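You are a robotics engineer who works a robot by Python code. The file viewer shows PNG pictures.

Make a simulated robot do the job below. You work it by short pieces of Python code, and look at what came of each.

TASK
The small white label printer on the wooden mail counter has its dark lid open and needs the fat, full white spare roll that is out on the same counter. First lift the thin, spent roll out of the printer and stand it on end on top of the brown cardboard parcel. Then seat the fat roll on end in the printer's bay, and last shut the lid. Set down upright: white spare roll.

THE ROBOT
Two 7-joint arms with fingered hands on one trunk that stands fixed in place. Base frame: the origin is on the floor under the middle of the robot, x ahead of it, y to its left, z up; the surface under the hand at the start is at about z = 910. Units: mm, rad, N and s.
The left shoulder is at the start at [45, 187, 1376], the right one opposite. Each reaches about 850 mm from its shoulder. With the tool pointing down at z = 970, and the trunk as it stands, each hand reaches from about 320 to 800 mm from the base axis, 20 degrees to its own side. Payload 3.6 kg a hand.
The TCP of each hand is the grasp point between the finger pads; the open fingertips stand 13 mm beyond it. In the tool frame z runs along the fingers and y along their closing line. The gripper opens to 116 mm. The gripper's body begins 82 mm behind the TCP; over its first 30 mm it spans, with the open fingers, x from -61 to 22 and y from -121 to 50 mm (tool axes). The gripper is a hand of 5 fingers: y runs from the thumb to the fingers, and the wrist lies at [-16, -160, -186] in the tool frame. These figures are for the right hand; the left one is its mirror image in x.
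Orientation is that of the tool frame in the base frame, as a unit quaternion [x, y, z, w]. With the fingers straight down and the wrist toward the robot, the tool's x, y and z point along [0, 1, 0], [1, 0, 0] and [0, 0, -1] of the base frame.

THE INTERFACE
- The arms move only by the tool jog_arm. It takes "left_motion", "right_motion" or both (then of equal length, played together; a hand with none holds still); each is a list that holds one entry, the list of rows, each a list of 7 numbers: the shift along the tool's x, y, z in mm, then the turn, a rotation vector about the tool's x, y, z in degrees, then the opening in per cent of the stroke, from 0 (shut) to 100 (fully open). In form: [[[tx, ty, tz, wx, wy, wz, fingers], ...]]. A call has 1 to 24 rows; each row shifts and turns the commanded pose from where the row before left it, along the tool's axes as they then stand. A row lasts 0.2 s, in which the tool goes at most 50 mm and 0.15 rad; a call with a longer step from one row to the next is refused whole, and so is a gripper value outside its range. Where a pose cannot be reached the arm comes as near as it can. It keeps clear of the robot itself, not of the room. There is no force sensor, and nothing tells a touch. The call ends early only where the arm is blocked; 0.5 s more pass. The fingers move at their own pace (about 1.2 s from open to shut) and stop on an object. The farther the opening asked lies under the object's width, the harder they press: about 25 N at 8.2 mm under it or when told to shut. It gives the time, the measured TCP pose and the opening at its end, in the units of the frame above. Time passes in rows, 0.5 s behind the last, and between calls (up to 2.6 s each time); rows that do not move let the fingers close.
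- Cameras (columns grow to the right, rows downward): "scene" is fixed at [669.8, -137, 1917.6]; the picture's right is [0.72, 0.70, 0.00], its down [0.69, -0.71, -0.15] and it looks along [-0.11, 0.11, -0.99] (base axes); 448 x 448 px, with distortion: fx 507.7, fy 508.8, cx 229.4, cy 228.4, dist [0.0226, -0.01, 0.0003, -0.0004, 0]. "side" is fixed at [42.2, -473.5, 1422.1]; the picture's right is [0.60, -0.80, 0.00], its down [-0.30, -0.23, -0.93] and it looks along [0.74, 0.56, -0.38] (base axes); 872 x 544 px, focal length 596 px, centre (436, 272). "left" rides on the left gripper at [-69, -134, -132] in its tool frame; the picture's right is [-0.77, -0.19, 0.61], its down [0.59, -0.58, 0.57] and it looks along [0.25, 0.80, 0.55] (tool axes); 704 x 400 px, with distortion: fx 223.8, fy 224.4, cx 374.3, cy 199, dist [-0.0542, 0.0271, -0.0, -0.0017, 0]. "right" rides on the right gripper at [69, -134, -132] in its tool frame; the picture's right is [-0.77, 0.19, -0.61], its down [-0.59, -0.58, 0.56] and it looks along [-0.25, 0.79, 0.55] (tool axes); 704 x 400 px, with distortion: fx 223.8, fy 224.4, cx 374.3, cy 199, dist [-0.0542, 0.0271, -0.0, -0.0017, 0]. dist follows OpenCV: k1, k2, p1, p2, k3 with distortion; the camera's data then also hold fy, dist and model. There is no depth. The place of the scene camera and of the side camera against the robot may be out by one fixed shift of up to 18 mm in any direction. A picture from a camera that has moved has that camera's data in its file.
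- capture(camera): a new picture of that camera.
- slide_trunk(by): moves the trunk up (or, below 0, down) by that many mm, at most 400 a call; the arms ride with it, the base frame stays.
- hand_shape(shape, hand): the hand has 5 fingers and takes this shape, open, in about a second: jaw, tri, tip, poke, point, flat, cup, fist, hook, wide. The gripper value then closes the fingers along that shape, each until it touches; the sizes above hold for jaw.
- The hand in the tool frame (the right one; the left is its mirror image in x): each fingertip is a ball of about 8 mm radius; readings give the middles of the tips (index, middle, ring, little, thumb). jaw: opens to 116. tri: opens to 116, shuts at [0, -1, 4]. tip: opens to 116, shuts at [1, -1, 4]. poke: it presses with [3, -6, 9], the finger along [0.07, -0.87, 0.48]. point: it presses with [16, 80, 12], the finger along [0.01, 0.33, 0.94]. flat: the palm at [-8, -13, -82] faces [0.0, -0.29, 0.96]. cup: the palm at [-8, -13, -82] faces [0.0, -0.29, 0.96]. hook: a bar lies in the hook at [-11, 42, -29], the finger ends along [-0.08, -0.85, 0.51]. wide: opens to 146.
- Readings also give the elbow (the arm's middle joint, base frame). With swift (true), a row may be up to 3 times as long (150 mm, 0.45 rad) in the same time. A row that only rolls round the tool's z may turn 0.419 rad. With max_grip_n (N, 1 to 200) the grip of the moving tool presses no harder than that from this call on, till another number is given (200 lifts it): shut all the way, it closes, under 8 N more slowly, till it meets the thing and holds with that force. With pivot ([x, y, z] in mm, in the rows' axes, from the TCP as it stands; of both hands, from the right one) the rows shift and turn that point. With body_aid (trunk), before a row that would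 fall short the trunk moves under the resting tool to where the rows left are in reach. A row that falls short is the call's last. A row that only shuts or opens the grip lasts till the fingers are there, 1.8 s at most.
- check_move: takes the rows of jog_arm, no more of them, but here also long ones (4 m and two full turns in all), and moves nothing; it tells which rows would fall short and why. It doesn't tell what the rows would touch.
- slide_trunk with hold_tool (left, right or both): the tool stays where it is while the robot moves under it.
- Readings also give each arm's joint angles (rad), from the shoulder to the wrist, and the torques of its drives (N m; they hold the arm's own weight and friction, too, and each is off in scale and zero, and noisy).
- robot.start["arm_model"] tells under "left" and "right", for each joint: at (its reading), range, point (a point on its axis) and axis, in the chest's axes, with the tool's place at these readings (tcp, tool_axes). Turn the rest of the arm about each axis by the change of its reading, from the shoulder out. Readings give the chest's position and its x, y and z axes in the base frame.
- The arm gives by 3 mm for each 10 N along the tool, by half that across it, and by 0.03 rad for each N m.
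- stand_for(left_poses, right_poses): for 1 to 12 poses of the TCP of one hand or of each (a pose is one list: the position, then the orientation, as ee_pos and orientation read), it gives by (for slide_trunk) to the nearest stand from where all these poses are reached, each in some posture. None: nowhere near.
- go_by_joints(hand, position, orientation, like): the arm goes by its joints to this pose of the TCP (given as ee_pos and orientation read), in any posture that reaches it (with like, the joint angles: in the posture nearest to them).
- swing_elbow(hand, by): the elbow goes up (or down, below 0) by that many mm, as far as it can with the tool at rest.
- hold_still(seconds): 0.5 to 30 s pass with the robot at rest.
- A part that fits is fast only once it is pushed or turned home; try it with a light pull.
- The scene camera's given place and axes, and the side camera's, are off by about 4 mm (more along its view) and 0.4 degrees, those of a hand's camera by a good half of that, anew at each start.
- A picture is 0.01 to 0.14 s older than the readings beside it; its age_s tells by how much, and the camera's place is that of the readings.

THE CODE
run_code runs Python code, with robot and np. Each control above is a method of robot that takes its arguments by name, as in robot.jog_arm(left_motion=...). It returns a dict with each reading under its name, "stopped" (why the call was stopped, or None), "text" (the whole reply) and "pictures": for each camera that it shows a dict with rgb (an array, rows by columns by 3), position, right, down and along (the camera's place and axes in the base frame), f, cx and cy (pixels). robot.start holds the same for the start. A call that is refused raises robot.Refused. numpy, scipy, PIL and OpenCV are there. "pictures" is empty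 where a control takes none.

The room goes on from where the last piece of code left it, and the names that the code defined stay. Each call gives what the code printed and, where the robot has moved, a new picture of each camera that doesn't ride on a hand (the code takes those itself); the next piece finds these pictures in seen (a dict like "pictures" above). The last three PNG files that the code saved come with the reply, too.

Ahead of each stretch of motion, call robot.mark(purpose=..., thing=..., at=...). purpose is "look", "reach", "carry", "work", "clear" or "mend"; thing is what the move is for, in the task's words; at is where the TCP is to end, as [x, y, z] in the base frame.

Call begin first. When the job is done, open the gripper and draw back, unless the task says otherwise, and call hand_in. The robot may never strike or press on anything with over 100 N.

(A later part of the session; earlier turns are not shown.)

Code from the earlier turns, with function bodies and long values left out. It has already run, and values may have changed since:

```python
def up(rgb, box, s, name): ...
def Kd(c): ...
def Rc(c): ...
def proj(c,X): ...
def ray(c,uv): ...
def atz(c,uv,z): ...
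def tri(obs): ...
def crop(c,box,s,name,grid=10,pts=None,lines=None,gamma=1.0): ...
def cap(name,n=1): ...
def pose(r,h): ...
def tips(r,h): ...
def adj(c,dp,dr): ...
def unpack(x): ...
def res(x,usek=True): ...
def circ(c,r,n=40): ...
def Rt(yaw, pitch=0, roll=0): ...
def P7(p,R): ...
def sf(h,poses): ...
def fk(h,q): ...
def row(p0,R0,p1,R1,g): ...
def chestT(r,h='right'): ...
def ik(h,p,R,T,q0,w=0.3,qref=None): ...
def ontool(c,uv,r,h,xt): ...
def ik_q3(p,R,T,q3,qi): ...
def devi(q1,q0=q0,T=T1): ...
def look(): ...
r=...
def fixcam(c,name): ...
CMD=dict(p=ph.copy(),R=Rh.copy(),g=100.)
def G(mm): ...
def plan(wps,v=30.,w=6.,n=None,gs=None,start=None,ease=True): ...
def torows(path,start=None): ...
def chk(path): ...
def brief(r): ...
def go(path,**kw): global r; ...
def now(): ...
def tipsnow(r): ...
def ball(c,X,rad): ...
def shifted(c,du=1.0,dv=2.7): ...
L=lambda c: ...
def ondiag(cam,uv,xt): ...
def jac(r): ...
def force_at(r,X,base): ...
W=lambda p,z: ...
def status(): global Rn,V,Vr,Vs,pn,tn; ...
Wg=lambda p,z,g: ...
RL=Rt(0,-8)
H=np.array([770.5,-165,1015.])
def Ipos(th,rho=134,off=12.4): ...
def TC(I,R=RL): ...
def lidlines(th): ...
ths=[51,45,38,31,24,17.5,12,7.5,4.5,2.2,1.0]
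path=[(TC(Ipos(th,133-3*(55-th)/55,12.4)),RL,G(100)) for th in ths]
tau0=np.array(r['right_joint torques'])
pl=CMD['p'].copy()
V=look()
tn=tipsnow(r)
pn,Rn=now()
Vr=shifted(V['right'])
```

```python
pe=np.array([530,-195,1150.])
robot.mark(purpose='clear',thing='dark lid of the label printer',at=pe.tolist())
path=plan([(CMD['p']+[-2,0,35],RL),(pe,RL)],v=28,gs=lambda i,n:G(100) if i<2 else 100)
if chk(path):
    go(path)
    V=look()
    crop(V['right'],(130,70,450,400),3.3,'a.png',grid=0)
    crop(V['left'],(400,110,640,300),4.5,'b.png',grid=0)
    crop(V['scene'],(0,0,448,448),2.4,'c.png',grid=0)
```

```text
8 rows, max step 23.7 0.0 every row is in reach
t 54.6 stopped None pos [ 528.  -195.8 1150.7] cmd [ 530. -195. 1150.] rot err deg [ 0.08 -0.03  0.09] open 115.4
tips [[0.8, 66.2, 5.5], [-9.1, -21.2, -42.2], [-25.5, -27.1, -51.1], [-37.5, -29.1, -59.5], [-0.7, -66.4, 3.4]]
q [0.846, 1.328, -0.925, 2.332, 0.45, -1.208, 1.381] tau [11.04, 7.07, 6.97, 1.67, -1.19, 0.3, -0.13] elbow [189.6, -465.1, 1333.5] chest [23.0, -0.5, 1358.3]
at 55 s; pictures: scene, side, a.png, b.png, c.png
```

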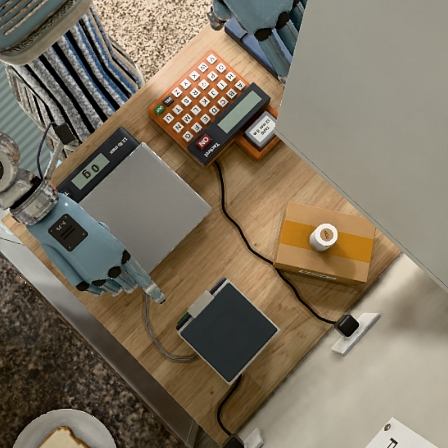

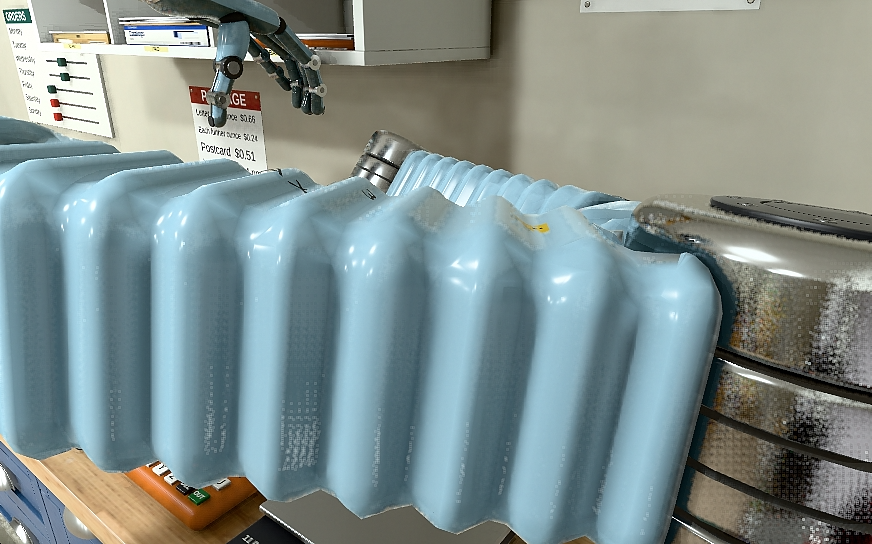

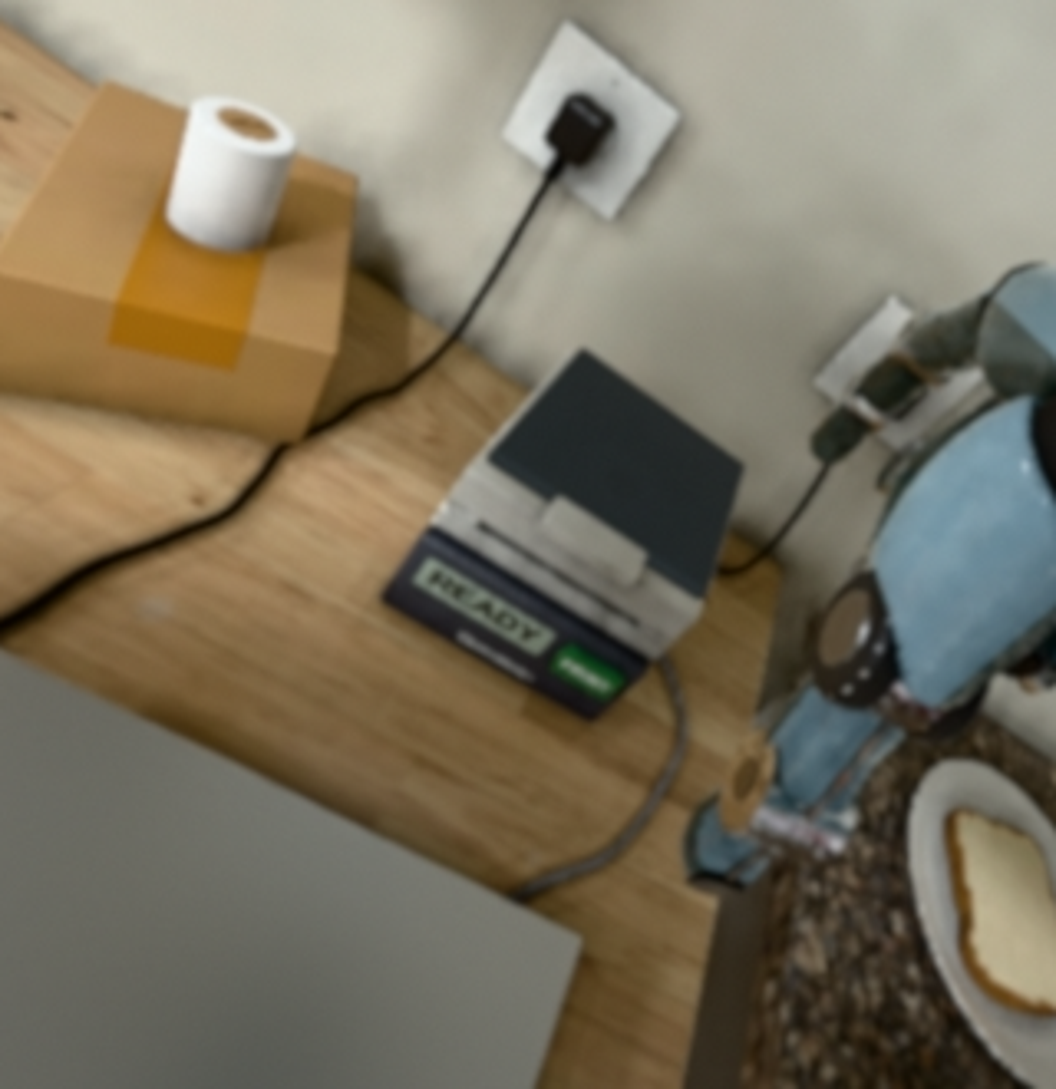

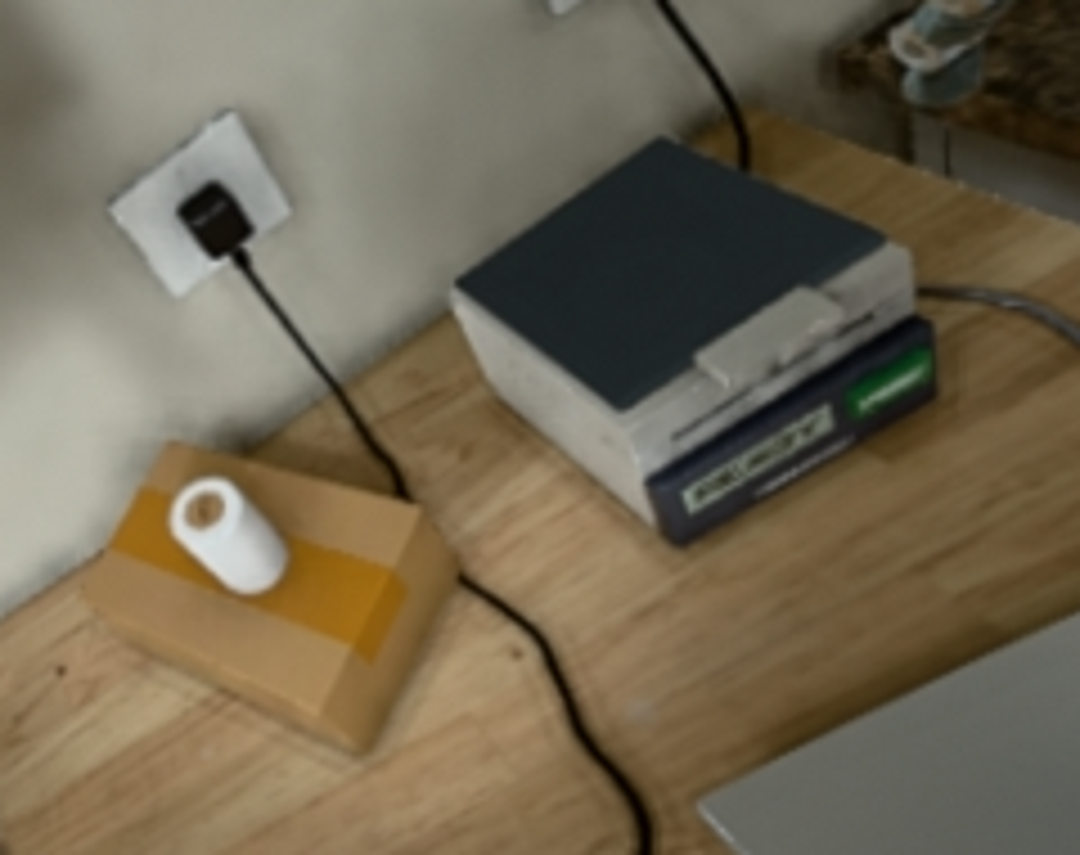

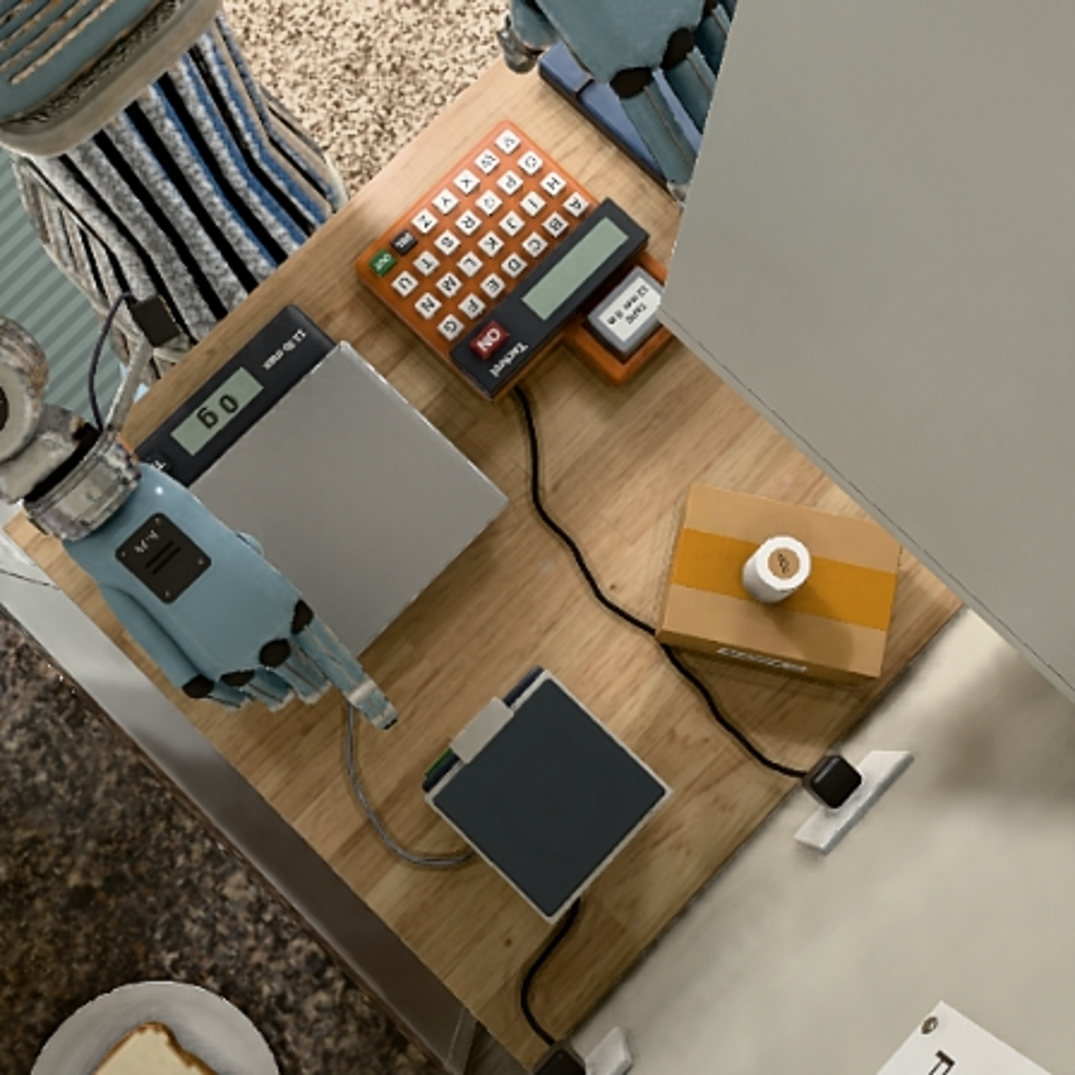

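Request:
hand_in()

```text
Handed in.
```

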